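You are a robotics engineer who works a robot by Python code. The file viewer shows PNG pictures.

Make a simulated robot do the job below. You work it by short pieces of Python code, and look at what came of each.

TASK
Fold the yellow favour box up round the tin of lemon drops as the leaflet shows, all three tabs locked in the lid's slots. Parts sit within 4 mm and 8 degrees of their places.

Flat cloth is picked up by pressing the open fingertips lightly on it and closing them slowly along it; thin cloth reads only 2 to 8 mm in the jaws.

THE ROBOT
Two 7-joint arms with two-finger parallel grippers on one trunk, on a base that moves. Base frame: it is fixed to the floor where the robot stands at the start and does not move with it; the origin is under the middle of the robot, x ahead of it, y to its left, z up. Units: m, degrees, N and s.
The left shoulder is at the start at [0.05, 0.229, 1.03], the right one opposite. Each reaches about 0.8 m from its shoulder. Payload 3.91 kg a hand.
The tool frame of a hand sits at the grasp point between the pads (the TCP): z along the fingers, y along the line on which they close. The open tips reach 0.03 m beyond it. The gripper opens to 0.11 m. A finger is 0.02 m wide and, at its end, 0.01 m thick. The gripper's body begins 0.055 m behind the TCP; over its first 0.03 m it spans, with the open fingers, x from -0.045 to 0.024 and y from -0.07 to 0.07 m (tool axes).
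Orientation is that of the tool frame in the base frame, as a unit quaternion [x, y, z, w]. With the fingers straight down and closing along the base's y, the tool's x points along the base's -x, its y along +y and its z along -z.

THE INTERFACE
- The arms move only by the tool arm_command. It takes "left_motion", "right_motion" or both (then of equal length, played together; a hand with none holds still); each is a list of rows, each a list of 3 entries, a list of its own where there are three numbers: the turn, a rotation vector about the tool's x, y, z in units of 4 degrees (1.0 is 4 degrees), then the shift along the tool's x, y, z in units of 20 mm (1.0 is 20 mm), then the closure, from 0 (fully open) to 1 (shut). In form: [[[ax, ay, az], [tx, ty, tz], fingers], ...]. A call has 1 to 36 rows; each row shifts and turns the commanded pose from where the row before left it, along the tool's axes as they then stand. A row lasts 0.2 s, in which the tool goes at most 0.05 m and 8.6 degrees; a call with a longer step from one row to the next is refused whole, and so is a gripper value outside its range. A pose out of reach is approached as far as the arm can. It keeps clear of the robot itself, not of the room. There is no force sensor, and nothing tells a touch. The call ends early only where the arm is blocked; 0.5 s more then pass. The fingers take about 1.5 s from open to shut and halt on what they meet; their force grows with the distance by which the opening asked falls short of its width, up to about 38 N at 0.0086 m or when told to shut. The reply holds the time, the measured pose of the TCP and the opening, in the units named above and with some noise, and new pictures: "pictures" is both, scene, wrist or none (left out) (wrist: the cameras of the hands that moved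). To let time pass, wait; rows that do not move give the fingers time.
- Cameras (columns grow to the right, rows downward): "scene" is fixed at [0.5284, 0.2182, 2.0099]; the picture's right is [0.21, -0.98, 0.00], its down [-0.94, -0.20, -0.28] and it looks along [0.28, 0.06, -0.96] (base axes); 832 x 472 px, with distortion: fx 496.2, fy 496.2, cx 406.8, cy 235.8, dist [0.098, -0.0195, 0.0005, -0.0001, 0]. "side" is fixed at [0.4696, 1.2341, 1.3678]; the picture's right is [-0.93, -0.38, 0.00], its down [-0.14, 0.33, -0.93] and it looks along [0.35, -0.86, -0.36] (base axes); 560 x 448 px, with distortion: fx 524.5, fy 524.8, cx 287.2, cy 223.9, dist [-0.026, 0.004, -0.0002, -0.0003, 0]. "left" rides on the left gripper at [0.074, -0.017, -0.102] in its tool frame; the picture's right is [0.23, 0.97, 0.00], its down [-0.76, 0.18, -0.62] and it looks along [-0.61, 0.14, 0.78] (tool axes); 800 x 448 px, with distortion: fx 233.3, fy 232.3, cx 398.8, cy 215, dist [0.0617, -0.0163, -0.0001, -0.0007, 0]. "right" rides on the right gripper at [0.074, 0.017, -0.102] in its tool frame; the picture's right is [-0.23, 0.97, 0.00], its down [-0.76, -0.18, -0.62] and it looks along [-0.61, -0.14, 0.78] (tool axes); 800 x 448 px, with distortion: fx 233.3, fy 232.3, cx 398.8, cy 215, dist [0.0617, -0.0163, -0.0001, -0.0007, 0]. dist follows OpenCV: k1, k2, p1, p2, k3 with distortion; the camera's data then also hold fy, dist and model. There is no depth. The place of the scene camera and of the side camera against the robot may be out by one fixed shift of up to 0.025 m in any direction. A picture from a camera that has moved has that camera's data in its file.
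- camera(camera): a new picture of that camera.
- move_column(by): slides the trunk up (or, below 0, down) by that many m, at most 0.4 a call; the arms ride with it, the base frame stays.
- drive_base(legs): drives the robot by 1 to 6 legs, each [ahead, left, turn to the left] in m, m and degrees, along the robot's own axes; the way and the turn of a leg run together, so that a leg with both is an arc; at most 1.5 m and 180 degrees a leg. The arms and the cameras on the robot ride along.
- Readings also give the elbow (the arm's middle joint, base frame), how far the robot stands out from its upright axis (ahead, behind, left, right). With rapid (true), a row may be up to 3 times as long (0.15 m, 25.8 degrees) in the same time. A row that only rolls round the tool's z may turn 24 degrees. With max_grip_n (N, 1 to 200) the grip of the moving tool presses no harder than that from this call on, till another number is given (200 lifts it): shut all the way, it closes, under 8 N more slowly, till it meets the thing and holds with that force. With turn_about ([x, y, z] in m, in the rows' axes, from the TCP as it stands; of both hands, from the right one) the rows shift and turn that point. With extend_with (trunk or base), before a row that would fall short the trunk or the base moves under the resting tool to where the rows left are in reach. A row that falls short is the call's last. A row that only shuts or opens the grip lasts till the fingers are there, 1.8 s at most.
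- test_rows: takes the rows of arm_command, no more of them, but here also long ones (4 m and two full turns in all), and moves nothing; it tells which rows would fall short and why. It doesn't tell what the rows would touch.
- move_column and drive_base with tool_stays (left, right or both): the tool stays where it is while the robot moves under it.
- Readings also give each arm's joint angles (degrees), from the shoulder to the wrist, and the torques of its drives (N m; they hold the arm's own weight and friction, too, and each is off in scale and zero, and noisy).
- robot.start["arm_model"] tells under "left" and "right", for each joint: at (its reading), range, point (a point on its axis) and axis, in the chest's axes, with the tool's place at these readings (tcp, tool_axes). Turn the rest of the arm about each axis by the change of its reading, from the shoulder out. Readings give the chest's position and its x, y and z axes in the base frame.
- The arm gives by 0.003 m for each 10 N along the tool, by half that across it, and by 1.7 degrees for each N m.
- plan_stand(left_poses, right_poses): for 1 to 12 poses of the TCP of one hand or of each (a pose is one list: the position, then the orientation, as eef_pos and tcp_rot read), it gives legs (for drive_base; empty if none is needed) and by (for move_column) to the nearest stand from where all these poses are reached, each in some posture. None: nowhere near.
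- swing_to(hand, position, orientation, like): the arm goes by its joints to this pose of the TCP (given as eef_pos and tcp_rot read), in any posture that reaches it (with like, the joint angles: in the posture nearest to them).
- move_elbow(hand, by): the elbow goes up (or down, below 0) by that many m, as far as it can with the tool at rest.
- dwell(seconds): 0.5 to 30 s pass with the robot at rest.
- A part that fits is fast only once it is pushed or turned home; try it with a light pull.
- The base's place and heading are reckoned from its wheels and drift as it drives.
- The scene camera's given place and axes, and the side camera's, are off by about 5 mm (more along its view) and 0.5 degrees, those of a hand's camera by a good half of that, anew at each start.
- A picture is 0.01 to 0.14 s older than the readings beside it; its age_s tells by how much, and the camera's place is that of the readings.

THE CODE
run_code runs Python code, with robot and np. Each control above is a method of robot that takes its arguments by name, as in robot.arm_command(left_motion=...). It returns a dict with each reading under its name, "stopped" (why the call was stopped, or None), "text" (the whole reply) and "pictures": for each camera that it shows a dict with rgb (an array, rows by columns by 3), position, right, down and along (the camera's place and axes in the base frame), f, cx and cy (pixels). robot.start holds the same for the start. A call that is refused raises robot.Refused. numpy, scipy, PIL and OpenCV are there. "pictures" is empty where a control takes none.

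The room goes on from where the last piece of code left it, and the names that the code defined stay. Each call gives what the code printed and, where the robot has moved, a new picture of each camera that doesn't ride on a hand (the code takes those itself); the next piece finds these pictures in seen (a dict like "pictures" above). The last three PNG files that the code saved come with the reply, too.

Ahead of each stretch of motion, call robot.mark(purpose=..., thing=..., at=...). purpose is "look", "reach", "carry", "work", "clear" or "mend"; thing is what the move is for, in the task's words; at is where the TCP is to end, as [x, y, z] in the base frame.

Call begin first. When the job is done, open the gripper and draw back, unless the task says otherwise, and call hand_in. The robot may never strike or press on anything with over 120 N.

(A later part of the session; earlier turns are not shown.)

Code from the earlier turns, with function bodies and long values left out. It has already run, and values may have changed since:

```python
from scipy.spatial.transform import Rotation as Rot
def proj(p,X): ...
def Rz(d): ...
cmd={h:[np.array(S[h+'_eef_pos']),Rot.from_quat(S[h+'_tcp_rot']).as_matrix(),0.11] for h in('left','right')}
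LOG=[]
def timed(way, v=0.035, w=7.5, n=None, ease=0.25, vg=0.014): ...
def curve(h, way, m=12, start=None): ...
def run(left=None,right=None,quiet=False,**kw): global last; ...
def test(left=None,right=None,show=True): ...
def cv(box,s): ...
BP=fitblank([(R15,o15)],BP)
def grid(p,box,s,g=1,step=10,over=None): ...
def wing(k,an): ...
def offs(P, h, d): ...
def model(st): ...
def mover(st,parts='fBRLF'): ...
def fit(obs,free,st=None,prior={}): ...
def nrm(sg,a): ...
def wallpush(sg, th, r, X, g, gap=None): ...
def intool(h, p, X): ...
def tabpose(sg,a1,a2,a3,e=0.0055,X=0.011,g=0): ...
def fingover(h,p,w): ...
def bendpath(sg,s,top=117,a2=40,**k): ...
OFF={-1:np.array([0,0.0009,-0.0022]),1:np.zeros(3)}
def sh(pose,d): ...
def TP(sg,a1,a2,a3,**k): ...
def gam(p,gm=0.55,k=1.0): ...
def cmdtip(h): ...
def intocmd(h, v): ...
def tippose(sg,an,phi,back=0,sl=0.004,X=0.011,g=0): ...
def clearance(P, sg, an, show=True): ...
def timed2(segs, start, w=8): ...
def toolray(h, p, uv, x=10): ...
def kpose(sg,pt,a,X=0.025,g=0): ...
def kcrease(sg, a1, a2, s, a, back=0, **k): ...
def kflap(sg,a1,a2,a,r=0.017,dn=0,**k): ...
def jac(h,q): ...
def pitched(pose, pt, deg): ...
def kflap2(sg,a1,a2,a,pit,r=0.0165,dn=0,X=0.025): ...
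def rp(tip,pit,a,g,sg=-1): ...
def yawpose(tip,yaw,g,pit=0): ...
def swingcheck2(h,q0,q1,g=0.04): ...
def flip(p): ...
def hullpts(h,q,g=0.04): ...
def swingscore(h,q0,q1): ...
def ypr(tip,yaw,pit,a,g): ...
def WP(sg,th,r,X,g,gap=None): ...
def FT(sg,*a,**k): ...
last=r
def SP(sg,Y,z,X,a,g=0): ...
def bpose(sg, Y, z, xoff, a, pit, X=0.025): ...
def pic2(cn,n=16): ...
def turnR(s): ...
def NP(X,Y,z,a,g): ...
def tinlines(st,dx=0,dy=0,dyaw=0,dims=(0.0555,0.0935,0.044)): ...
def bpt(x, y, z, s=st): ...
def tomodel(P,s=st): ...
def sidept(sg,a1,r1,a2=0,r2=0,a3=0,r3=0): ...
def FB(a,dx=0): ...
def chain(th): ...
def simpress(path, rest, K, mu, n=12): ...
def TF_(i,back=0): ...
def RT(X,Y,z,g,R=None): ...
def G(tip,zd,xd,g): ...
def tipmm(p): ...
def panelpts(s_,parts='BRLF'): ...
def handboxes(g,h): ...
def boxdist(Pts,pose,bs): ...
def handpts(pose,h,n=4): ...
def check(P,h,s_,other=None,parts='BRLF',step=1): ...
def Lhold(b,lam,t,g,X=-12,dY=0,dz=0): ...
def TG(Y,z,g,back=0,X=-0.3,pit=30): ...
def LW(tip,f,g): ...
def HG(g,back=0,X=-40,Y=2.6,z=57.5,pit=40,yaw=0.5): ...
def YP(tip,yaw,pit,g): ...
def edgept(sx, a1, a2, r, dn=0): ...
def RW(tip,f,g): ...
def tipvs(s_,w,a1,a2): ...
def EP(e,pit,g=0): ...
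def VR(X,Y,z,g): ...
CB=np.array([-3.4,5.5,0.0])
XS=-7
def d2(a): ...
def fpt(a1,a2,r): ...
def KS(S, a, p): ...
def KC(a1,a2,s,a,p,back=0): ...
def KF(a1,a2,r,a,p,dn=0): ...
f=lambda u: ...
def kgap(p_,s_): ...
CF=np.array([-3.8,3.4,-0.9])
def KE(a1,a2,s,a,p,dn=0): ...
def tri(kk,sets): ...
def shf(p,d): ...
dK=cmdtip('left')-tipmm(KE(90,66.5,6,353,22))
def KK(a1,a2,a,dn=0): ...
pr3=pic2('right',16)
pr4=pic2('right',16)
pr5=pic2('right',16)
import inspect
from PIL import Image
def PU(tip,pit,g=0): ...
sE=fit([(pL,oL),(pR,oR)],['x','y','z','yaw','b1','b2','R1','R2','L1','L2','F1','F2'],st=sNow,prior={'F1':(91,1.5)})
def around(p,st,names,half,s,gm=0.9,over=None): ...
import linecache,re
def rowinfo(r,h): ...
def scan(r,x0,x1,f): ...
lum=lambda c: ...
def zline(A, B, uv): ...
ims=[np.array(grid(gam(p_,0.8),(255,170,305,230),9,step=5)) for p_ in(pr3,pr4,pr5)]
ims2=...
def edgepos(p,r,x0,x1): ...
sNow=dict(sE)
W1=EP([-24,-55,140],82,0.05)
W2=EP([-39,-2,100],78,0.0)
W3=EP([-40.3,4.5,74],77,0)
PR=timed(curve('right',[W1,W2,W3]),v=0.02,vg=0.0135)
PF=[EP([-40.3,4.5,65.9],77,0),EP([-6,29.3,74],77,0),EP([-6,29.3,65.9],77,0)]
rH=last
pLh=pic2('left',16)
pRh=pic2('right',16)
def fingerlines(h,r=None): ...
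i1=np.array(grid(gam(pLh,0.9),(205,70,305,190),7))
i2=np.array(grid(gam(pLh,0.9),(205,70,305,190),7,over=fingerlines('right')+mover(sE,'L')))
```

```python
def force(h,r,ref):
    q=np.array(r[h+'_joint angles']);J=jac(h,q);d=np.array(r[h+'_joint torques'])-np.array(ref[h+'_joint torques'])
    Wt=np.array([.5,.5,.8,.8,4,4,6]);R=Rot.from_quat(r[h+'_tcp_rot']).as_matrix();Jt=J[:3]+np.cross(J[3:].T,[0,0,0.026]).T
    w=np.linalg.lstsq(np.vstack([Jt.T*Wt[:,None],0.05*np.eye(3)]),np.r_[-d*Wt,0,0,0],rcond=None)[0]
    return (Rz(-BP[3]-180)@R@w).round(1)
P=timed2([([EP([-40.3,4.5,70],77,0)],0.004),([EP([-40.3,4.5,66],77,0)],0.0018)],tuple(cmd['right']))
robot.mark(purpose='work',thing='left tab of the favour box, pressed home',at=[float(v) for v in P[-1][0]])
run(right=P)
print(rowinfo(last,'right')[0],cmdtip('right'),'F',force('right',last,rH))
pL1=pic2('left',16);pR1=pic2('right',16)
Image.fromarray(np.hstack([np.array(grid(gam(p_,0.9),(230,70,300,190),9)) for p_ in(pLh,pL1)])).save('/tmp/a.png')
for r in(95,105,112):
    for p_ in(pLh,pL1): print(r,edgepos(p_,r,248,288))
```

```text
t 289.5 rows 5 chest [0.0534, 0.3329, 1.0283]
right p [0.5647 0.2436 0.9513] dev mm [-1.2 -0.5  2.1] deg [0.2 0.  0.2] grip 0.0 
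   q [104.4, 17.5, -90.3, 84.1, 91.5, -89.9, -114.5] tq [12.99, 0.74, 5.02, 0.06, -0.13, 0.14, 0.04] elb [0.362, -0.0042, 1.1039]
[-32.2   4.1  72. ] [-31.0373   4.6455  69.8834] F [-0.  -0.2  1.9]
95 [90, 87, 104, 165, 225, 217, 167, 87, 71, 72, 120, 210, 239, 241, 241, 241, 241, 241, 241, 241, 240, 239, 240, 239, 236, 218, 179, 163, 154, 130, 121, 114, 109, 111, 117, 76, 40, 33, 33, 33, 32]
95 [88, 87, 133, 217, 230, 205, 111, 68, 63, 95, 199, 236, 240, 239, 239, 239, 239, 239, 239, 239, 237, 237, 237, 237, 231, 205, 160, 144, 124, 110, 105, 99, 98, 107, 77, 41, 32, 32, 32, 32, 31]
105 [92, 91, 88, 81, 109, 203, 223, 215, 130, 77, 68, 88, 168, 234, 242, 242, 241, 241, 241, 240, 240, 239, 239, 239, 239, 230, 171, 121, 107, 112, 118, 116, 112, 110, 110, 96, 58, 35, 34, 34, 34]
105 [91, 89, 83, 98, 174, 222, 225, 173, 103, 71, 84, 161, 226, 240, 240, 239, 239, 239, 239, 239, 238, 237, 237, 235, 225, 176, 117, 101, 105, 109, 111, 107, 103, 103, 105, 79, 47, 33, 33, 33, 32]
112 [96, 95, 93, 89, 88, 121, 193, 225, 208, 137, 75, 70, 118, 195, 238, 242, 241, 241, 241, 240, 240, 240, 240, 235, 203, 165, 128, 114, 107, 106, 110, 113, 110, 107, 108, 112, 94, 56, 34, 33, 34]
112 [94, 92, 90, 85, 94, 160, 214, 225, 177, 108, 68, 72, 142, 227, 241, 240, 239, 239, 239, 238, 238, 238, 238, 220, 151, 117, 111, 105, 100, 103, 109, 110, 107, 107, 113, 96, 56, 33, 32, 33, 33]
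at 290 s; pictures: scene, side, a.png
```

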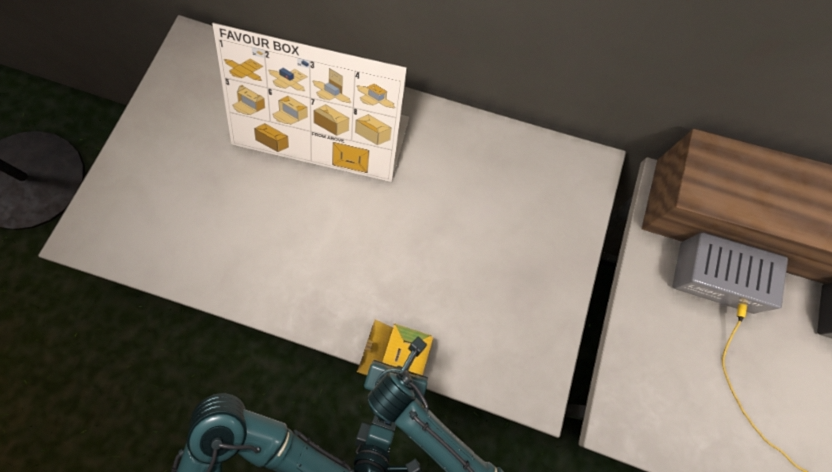

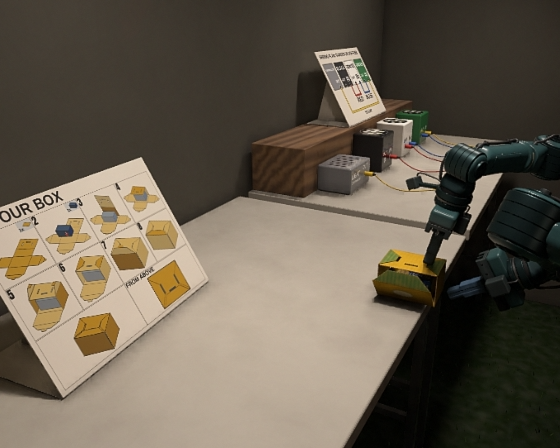

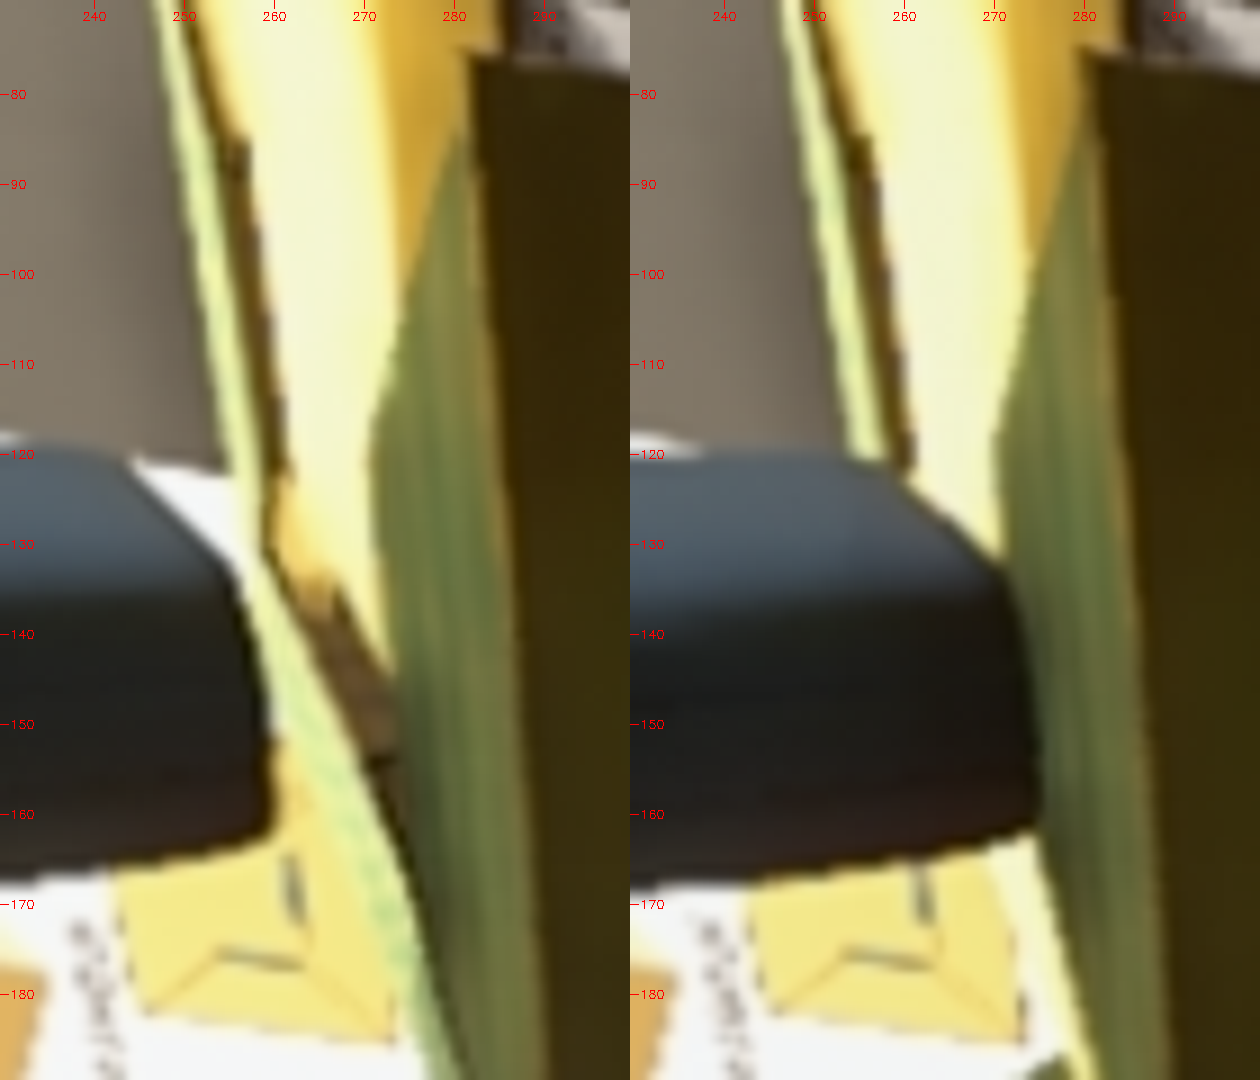

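```python
P=timed([tuple(cmd['right']),EP([-40.3,4.5,63.8],77,0)],v=0.0011)
robot.mark(purpose='work',thing='left tab of the favour box, pressed home',at=[float(v) for v in P[-1][0]])
run(right=P)
print(rowinfo(last,'right')[0],cmdtip('right'),'F',force('right',last,rH))
pL2=pic2('left',16);pR2=pic2('right',16)
Image.fromarray(np.hstack([np.array(grid(gam(p_,0.9),(230,50,300,190),8)) for p_ in(pL1,pL2)])).save('/tmp/a.png')
Image.fromarray(np.hstack([np.array(grid(gam(p_,0.9),(320,40,490,240),4.5)) for p_ in(pR1,pR2)])).save('/tmp/b.png')
for r in(95,105,112):
    for p_ in(pL1,pL2): print(r,edgepos(p_,r,248,288))
```

```text
t 290.7 rows 4 chest [0.0533, 0.3329, 1.0283]
right p [0.565  0.244  0.9499] dev mm [-0.9 -0.1  2.9] deg [0.2 0.  0.2] grip 0.0 
   q [104.3, 17.5, -90.3, 84.2, 91.4, -89.8, -114.4] tq [11.97, 0.29, 4.38, 0.85, 0.13, 0.05, 0.07] elb [0.362, -0.0042, 1.1039]
[-31.9   4.5  70.6] [-31.0373   4.6455  67.6834] F [ 0.9 -0.3  3.9]
95 [88, 87, 133, 217, 230, 205, 111, 68, 63, 95, 199, 236, 240, 239, 239, 239, 239, 239, 239, 239, 237, 237, 237, 237, 231, 205, 160, 144, 124, 110, 105, 99, 98, 107, 77, 41, 32, 32, 32, 32, 31]
95 [88, 87, 134, 217, 229, 205, 108, 69, 65, 97, 201, 237, 241, 240, 240, 240, 240, 240, 240, 240, 238, 238, 238, 237, 232, 207, 163, 151, 146, 124, 110, 101, 101, 108, 76, 41, 32, 33, 33, 32, 32]
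105 [91, 89, 83, 98, 174, 222, 225, 173, 103, 71, 84, 161, 226, 240, 240, 239, 239, 239, 239, 239, 238, 237, 237, 235, 225, 176, 117, 101, 105, 109, 111, 107, 103, 103, 105, 79, 47, 33, 33, 33, 32]
105 [91, 89, 84, 98, 176, 223, 225, 166, 100, 72, 85, 163, 227, 241, 241, 241, 240, 240, 240, 240, 239, 238, 238, 238, 238, 227, 173, 130, 111, 109, 114, 112, 106, 107, 107, 81, 48, 35, 35, 34, 34]
112 [94, 92, 90, 85, 94, 160, 214, 225, 177, 108, 68, 72, 142, 227, 241, 240, 239, 239, 239, 238, 238, 238, 238, 220, 151, 117, 111, 105, 100, 103, 109, 110, 107, 107, 113, 96, 56, 33, 32, 33, 33]
112 [95, 93, 90, 85, 95, 162, 216, 225, 171, 102, 69, 74, 143, 228, 242, 241, 240, 241, 240, 240, 239, 238, 238, 237, 238, 223, 146, 110, 107, 102, 107, 112, 110, 110, 119, 100, 57, 34, 34, 34, 34]
at 291 s; pictures: scene, side, a.png, b.png
```

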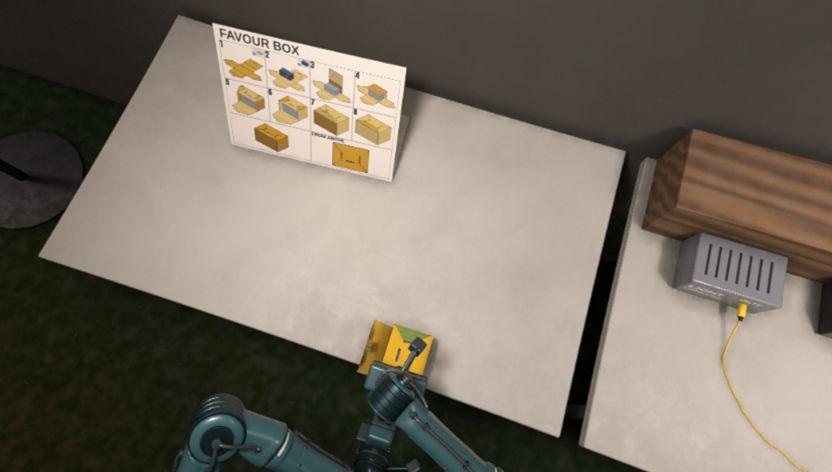

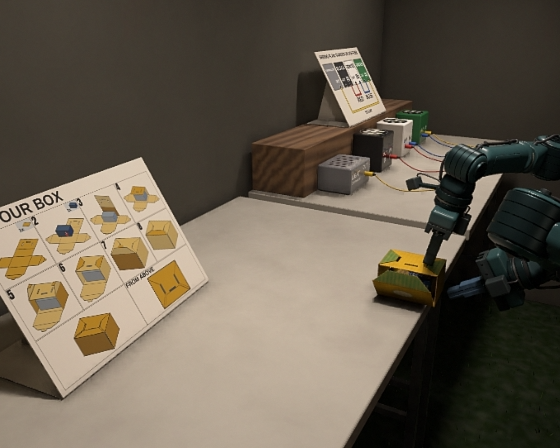

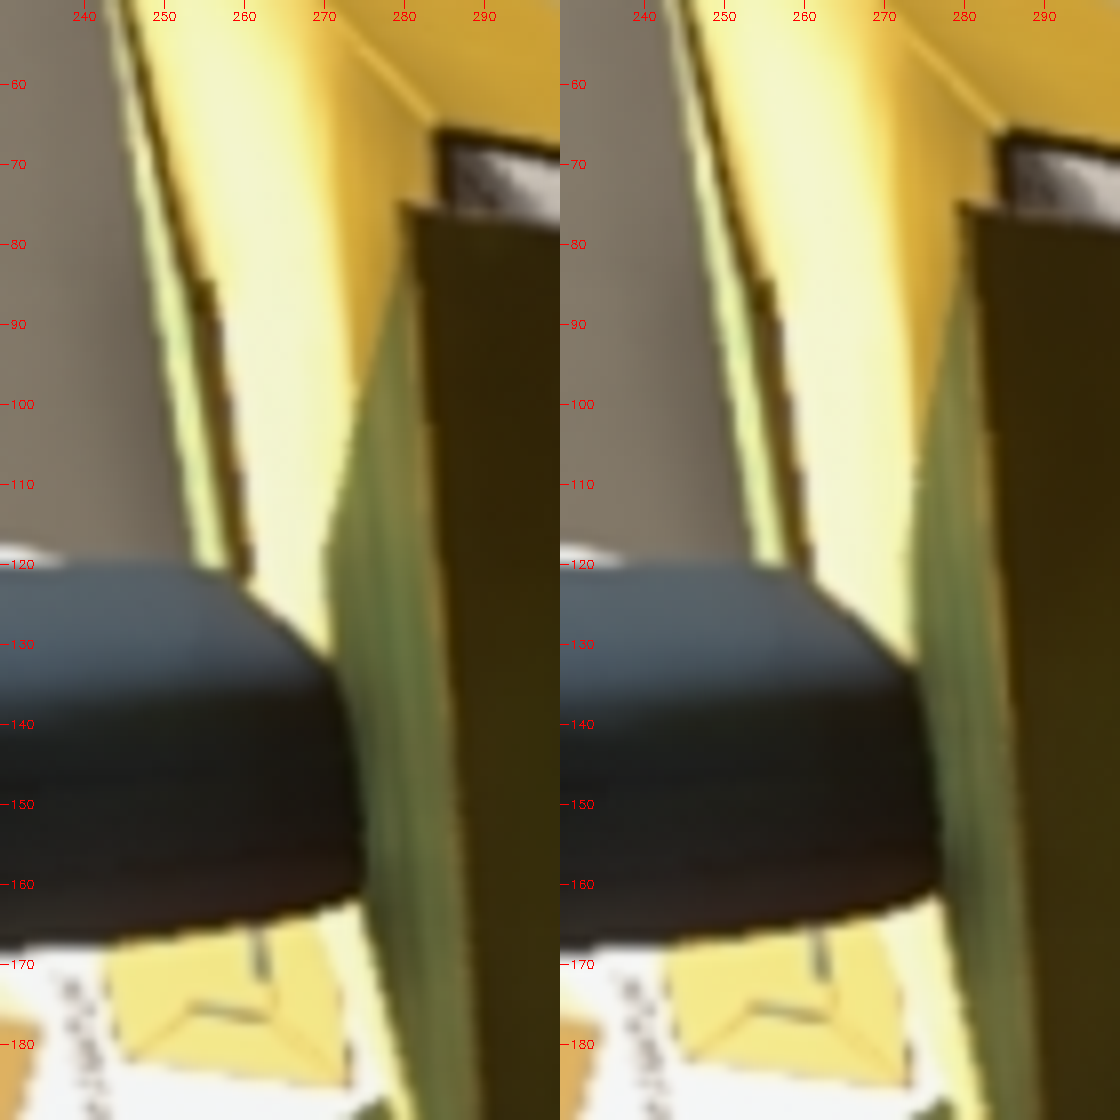

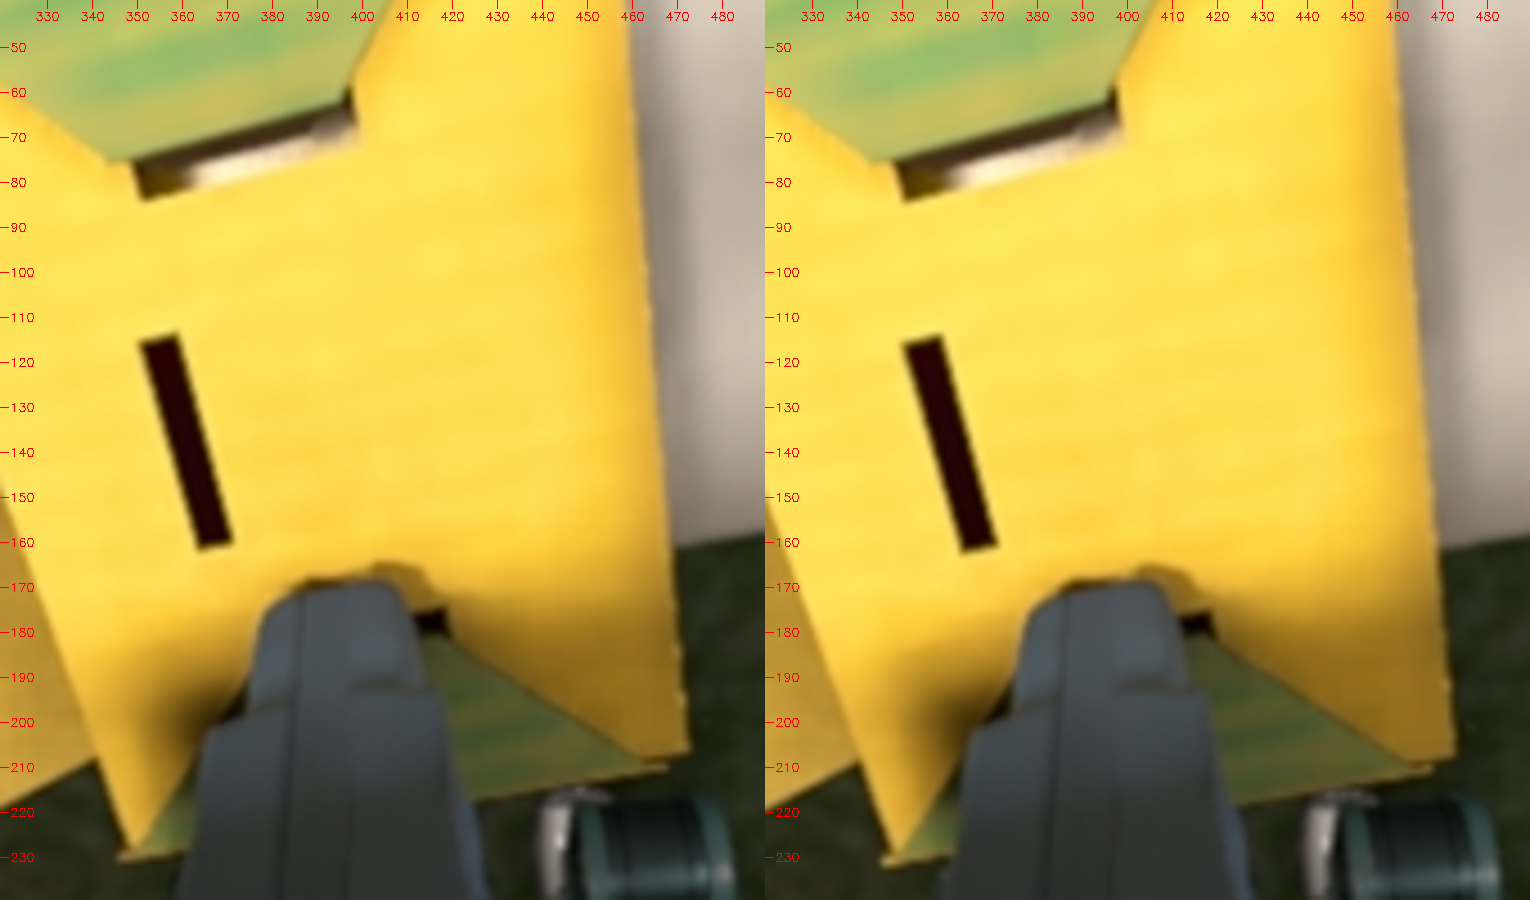

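```python
P=timed([tuple(cmd['right']),EP([-40.3,4.5,62.9],77,0)],v=0.001,n=1)
robot.mark(purpose='work',thing='left tab of the favour box, pressed home',at=[float(v) for v in P[-1][0]])
run(right=P)
print(rowinfo(last,'right')[0],cmdtip('right'),'F',force('right',last,rH))
pL3=pic2('left',16);pR3=pic2('right',16)
Image.fromarray(np.hstack([np.array(grid(gam(p_,0.9),(230,50,300,190),8)) for p_ in(pL2,pL3)])).save('/tmp/a.png')
for r in(105,112,120,126):
    for p_ in(pL1,pL2,pL3): print(r,edgepos(p_,r,250,288))
```

```text
t 291.1 rows 1 chest [0.0533, 0.3329, 1.0283]
right p [0.565  0.2441 0.9497] dev mm [-0.9 -0.   3.6] deg [0.2 0.  0.2] grip 0.0 
   q [104.3, 17.5, -90.3, 84.2, 91.4, -89.7, -114.4] tq [12.48, 0.1, 4.53, 0.59, 0.19, -0.05, 0.03] elb [0.362, -0.0042, 1.1039]
[-31.9   4.6  70.4] [-31.0373   4.6455  66.7834] F [ 1.5 -0.   3. ]
105 [83, 98, 174, 222, 225, 173, 103, 71, 84, 161, 226, 240, 240, 239, 239, 239, 239, 239, 238, 237, 237, 235, 225, 176, 117, 101, 105, 109, 111, 107, 103, 103, 105, 79, 47, 33, 33, 33, 32]
105 [84, 98, 176, 223, 225, 166, 100, 72, 85, 163, 227, 241, 241, 241, 240, 240, 240, 240, 239, 238, 238, 238, 238, 227, 173, 130, 111, 109, 114, 112, 106, 107, 107, 81, 48, 35, 35, 34, 34]
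105 [85, 100, 179, 226, 228, 168, 101, 73, 86, 165, 230, 243, 243, 243, 243, 243, 242, 242, 241, 240, 240, 240, 239, 229, 175, 132, 113, 109, 114, 112, 107, 108, 110, 82, 48, 35, 35, 35, 35]
112 [90, 85, 94, 160, 214, 225, 177, 108, 68, 72, 142, 227, 241, 240, 239, 239, 239, 238, 238, 238, 238, 220, 151, 117, 111, 105, 100, 103, 109, 110, 107, 107, 113, 96, 56, 33, 32, 33, 33]
112 [90, 85, 95, 162, 216, 225, 171, 102, 69, 74, 143, 228, 242, 241, 240, 241, 240, 240, 239, 238, 238, 237, 238, 223, 146, 110, 107, 102, 107, 112, 110, 110, 119, 100, 57, 34, 34, 34, 34]
112 [92, 87, 96, 165, 219, 228, 172, 103, 68, 74, 145, 231, 244, 243, 242, 243, 242, 242, 242, 240, 241, 240, 241, 230, 158, 116, 109, 104, 108, 112, 110, 110, 120, 105, 64, 38, 36, 37, 36]
120 [89, 88, 87, 89, 118, 165, 194, 176, 120, 72, 61, 119, 225, 241, 239, 239, 239, 239, 239, 226, 164, 112, 96, 93, 95, 96, 91, 90, 96, 101, 100, 98, 100, 100, 81, 45, 32, 33, 33]
120 [92, 90, 87, 88, 115, 146, 159, 150, 110, 78, 69, 122, 226, 241, 241, 240, 240, 240, 239, 239, 239, 238, 219, 178, 124, 97, 98, 99, 98, 100, 102, 101, 102, 97, 72, 38, 32, 34, 34]
120 [92, 91, 89, 90, 117, 145, 150, 135, 103, 78, 70, 124, 230, 243, 243, 243, 242, 242, 241, 241, 241, 240, 234, 202, 139, 100, 100, 101, 98, 100, 101, 100, 101, 100, 77, 41, 34, 36, 36]
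126 [83, 82, 83, 82, 80, 79, 78, 78, 78, 78, 78, 75, 79, 115, 180, 218, 236, 239, 238, 234, 200, 128, 89, 86, 87, 89, 90, 88, 90, 96, 97, 93, 92, 100, 103, 70, 37, 33, 35]
126 [84, 84, 83, 83, 82, 82, 81, 80, 80, 80, 80, 81, 80, 77, 80, 105, 138, 200, 233, 240, 239, 238, 231, 191, 131, 96, 94, 98, 95, 92, 97, 98, 96, 102, 103, 68, 37, 34, 35]
126 [86, 85, 85, 85, 84, 83, 83, 82, 82, 82, 82, 82, 82, 81, 75, 82, 134, 202, 236, 242, 241, 240, 237, 207, 144, 99, 94, 98, 95, 92, 96, 97, 95, 102, 105, 70, 38, 34, 36]
at 291 s; pictures: scene, side, a.png
```

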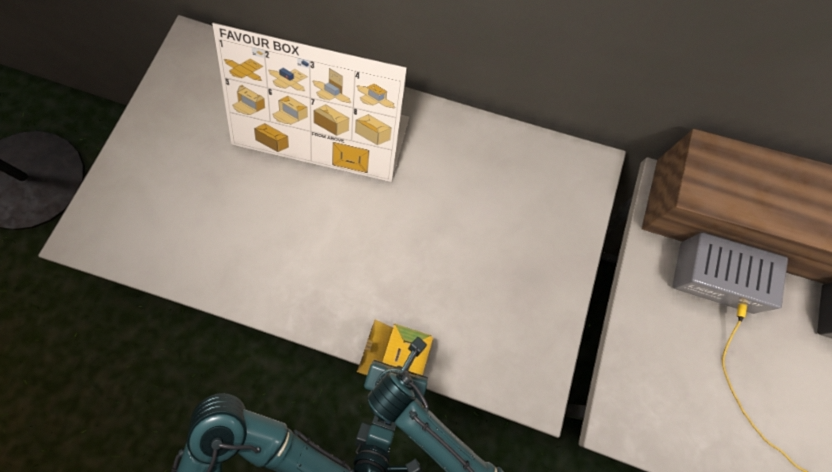

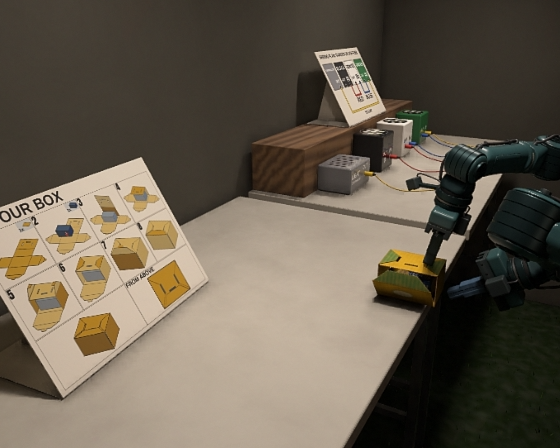

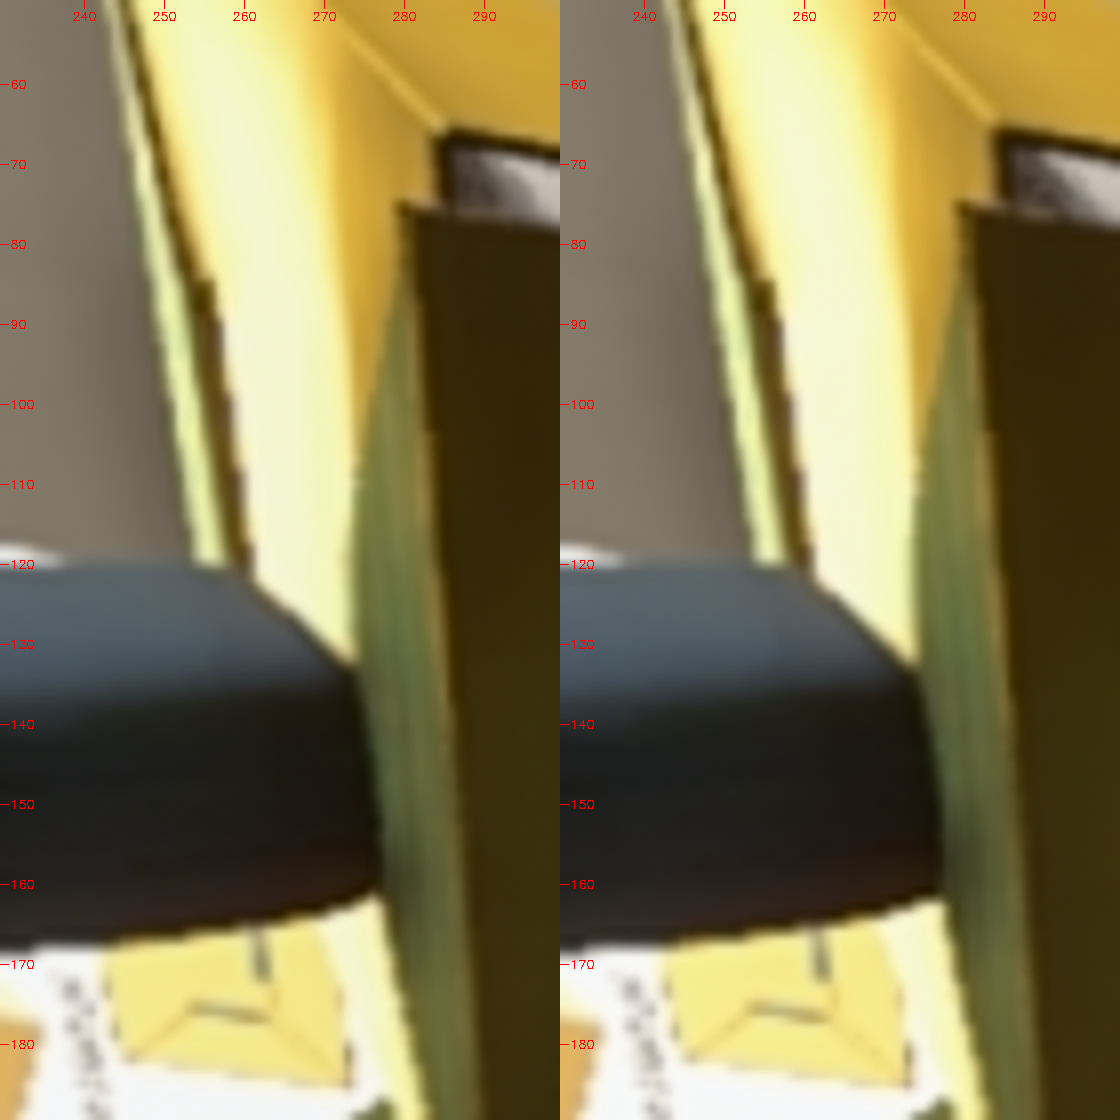

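```python
sO=dict(sE,L2=89,F1=50,F2=52,F3=90)
pS=pic2('side',12);pC=pic2('scene',12)
grid(gam(pS,0.8),(360,235,470,320),11,over=mover(sO,'BF')).save('/tmp/a.png')
grid(gam(pC,0.8),(345,305,445,395),11,over=mover(sO,'BF')).save('/tmp/b.png')
grid(gam(pR3,0.8),(130,0,490,280),4,step=20,over=mover(sO,'BF')).save('/tmp/c.png')
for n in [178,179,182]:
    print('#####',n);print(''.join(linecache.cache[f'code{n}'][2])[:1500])
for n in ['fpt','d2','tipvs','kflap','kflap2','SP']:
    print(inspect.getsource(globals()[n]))
print(XS,CF,CB,OFF,dK)
```

```text
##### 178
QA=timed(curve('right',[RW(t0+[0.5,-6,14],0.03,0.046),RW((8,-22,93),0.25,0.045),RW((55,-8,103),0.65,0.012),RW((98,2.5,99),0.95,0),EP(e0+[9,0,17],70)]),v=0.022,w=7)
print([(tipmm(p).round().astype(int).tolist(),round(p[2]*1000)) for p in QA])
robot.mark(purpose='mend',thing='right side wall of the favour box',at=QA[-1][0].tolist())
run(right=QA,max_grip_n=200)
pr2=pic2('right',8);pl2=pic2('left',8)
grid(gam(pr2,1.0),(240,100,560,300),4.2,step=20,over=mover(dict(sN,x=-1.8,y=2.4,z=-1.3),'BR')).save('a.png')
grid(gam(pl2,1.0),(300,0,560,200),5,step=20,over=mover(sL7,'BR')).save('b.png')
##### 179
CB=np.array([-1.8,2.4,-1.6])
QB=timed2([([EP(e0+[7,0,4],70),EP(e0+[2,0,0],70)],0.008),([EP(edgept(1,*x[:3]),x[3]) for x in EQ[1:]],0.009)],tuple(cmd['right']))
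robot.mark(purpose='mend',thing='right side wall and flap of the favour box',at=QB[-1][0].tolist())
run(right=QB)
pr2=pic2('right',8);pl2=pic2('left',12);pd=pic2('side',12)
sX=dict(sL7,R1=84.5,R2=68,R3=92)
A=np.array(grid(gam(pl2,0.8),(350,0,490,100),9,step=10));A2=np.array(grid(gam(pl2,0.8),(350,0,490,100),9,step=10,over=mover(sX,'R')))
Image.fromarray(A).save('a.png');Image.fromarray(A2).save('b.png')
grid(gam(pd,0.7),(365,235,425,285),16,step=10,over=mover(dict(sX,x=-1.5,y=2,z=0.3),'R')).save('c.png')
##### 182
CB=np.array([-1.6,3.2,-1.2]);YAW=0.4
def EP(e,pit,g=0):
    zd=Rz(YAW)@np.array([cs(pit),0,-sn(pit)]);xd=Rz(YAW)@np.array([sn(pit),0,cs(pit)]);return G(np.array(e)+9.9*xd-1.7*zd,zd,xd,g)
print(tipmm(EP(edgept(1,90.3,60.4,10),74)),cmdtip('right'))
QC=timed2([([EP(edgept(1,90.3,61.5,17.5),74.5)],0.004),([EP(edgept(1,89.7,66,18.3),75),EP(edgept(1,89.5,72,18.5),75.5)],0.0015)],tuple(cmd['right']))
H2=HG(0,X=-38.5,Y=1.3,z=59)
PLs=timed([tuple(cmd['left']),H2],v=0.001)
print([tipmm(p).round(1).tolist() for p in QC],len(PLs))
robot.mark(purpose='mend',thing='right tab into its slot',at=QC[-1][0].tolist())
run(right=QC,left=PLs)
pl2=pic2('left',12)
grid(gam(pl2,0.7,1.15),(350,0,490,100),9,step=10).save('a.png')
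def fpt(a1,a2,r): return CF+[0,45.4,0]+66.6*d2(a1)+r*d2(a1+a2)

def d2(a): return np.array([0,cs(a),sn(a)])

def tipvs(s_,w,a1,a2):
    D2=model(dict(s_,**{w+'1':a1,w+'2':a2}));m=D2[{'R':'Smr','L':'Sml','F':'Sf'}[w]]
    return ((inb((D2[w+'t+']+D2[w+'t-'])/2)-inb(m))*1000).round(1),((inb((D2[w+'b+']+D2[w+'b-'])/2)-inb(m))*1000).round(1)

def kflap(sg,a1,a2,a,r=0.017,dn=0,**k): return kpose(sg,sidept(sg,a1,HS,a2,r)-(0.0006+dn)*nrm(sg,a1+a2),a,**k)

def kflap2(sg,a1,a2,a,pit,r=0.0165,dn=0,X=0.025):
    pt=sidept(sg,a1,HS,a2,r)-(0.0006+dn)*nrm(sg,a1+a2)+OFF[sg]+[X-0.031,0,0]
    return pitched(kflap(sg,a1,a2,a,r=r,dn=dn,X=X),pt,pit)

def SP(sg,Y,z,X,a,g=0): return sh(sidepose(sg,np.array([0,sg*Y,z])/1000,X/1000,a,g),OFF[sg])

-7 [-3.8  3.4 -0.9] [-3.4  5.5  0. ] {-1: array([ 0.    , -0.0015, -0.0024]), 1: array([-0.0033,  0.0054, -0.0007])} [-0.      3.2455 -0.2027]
at 291 s; pictures: a.png, b.png, c.png
```

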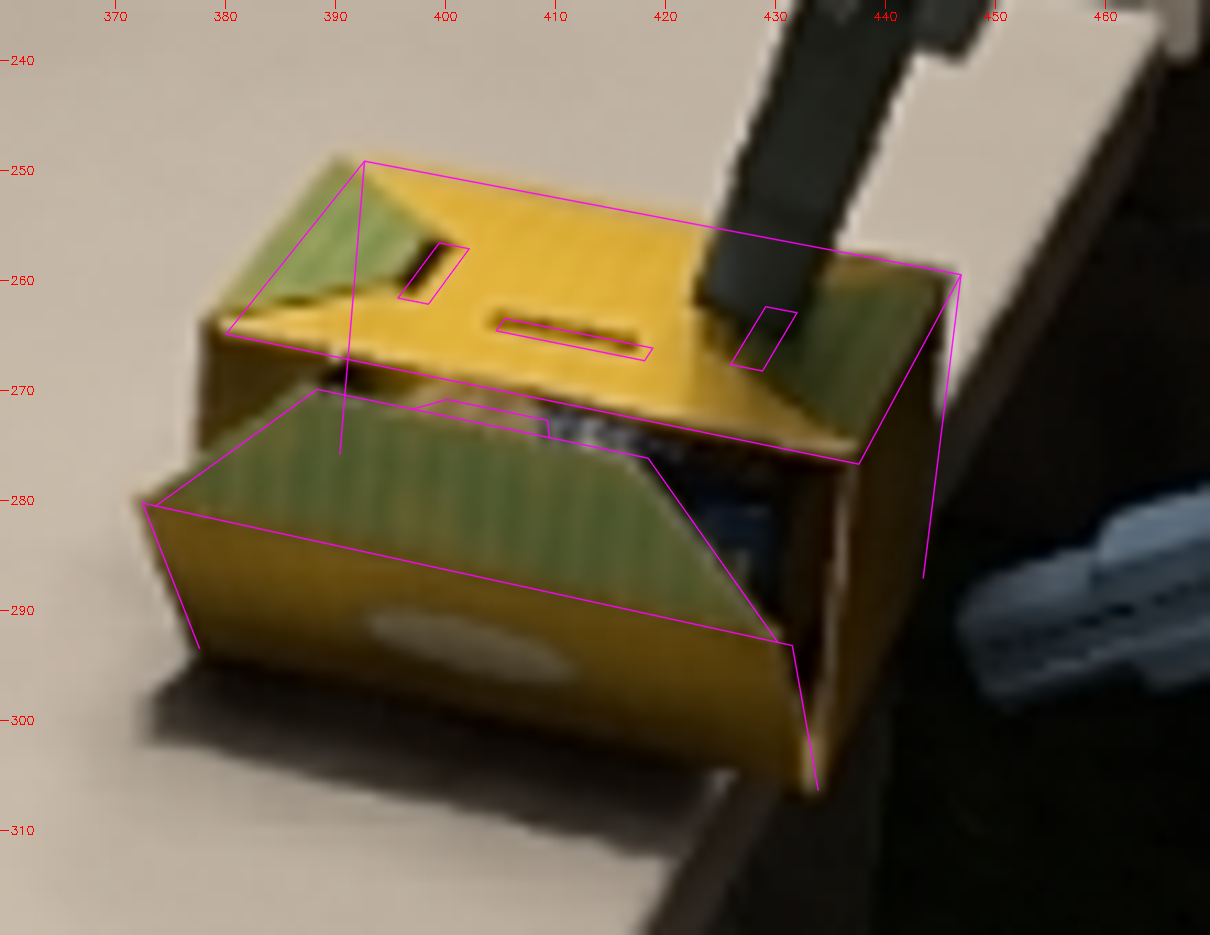

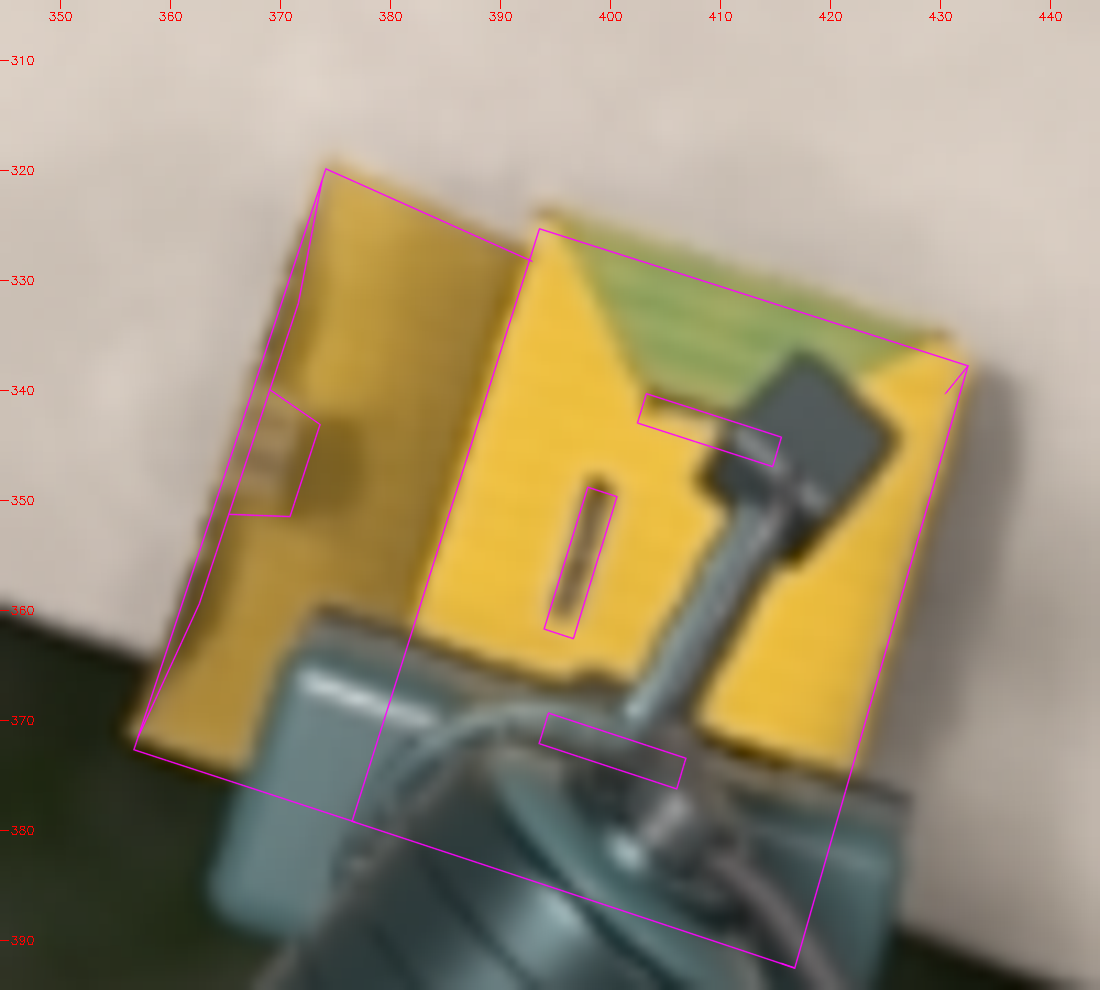

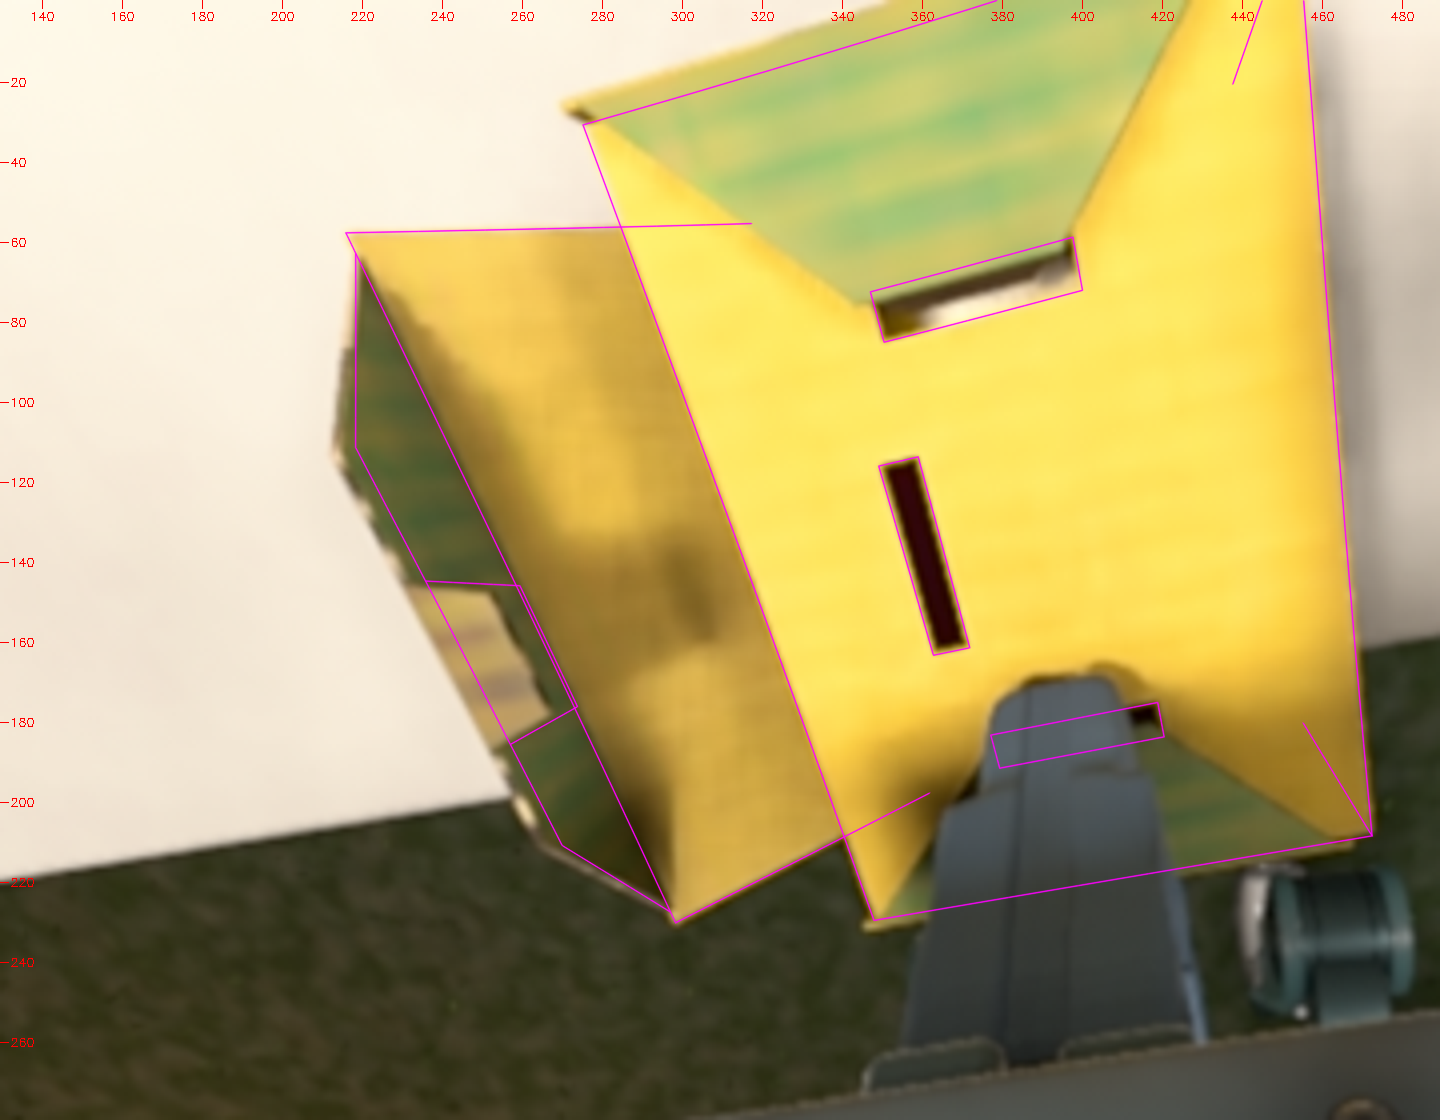

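```python
c=cv((130,0,490,280),4)
oR={'Fw-':c(346,234),'Fw+':c(676,922),'Ff-':c(338,458),'Ff+':c(543,845),'Fb-':c(412,586),'Fb+':c(500,748),'Ft-':c(490,591),'Ft+':c(552,715),'Sf1r':c(879,466),'Sf0r':c(918,457),'Sf0l':c(969,647),'Sf1l':c(934,655),'Ber':c(586,126),'Bel':c(875,918),'Btl':c(1372,835),'Si1r':c(883,340)}
sO=fit([(pR3,oR)],['x','y','z','yaw','F1','F2','F3'],dict(sO,F2=47),prior={'z':(-0.7,0.7)})
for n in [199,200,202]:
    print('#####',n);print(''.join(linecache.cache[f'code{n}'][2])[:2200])
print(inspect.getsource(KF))
for i in range(99,107): print(i,LOG[i]['t'],rowinfo(LOG[i],'left')[0] if 'left_eef_pos' in LOG[i] else '',LOG[i].get('left_joint angles'))
```

```text
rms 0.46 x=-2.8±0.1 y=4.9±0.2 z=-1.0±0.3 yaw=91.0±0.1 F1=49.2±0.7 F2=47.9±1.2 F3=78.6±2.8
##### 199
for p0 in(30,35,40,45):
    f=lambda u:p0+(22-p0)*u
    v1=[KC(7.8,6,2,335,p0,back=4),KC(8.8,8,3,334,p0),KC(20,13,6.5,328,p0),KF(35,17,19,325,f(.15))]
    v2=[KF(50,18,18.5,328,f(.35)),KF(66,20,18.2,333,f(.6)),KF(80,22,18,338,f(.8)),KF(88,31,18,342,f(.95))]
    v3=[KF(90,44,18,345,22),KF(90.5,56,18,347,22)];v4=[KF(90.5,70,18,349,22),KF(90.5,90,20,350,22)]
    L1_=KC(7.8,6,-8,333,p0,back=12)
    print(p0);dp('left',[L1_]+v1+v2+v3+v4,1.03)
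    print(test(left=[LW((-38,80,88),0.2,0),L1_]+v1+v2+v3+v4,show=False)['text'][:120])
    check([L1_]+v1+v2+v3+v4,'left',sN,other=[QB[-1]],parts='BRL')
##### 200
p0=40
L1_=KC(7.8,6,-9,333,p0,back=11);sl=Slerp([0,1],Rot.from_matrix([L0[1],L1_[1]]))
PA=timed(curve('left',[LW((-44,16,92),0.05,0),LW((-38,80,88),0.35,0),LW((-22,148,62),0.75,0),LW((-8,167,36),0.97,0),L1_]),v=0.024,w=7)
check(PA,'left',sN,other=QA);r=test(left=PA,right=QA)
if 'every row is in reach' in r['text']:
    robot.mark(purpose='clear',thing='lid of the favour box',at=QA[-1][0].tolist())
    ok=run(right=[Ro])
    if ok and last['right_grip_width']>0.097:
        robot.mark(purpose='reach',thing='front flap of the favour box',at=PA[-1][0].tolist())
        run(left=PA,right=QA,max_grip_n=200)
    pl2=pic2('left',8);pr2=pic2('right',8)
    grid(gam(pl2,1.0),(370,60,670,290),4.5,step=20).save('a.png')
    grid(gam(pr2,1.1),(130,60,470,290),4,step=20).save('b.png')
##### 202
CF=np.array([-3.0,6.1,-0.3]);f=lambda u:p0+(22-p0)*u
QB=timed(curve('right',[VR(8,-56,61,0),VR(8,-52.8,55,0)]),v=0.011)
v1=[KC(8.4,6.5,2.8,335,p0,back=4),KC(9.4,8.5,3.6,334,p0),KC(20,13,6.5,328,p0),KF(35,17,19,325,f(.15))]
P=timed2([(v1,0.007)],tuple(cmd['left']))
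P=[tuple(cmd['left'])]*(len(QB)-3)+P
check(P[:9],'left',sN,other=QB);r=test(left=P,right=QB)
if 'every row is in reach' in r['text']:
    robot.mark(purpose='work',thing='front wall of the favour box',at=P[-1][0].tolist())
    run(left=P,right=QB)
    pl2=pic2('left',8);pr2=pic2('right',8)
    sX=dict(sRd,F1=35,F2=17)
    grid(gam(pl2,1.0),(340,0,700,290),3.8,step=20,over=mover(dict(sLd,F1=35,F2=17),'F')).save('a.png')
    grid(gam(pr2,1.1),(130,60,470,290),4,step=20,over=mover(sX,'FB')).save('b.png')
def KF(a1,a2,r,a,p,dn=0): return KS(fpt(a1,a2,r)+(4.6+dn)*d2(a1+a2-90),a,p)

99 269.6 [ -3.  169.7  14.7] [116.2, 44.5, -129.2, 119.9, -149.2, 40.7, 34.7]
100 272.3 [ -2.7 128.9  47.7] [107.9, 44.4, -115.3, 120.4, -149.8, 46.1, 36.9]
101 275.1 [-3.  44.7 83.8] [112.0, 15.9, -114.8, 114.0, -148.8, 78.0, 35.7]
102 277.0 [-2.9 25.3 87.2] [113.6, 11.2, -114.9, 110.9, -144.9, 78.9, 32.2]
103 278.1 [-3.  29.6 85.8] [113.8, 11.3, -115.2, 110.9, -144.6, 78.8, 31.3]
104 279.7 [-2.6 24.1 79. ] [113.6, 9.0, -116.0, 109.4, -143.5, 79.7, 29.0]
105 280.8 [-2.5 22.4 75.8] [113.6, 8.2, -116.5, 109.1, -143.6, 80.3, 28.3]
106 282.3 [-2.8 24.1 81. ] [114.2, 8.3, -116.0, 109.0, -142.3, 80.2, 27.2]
at 291 s; pictures: none, as the robot has not moved
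```

```python
pR4=pic2('right',30);pS=pic2('side',30)
s90=dict(sO,F3=90)
box=(205,100,295,220)
Image.fromarray(np.hstack([np.array(grid(gam(pR4,0.8),box,8,step=10,over=o)) for o in(None,mover(s90,'F'))])).save('/tmp/a.png')
print(proj(pL3,[model(sO)[k] for k in('Fb+','Fb-','Ft+','Ft-','Ff+','Ff-')]).round(1))
box=(230,150,320,250)
Image.fromarray(np.hstack([np.array(grid(gam(pL3,0.8),box,8,step=10,over=o)) for o in(None,mover(s90,'F'))])).save('/tmp/b.png')
box=(383,262,425,284)
Image.fromarray(np.vstack([np.array(grid(gam(pS,0.7),box,24,step=5,over=o)) for o in(None,mover(s90,'F'))])).save('/tmp/c.png')
```

```text
[[266.2 228.9]
 [260.9 211.3]
 [262.7 216.4]
 [258.8 203.5]
 [270.4 242.8]
 [257.5 200.3]]
at 291 s; pictures: a.png, b.png, c.png
```

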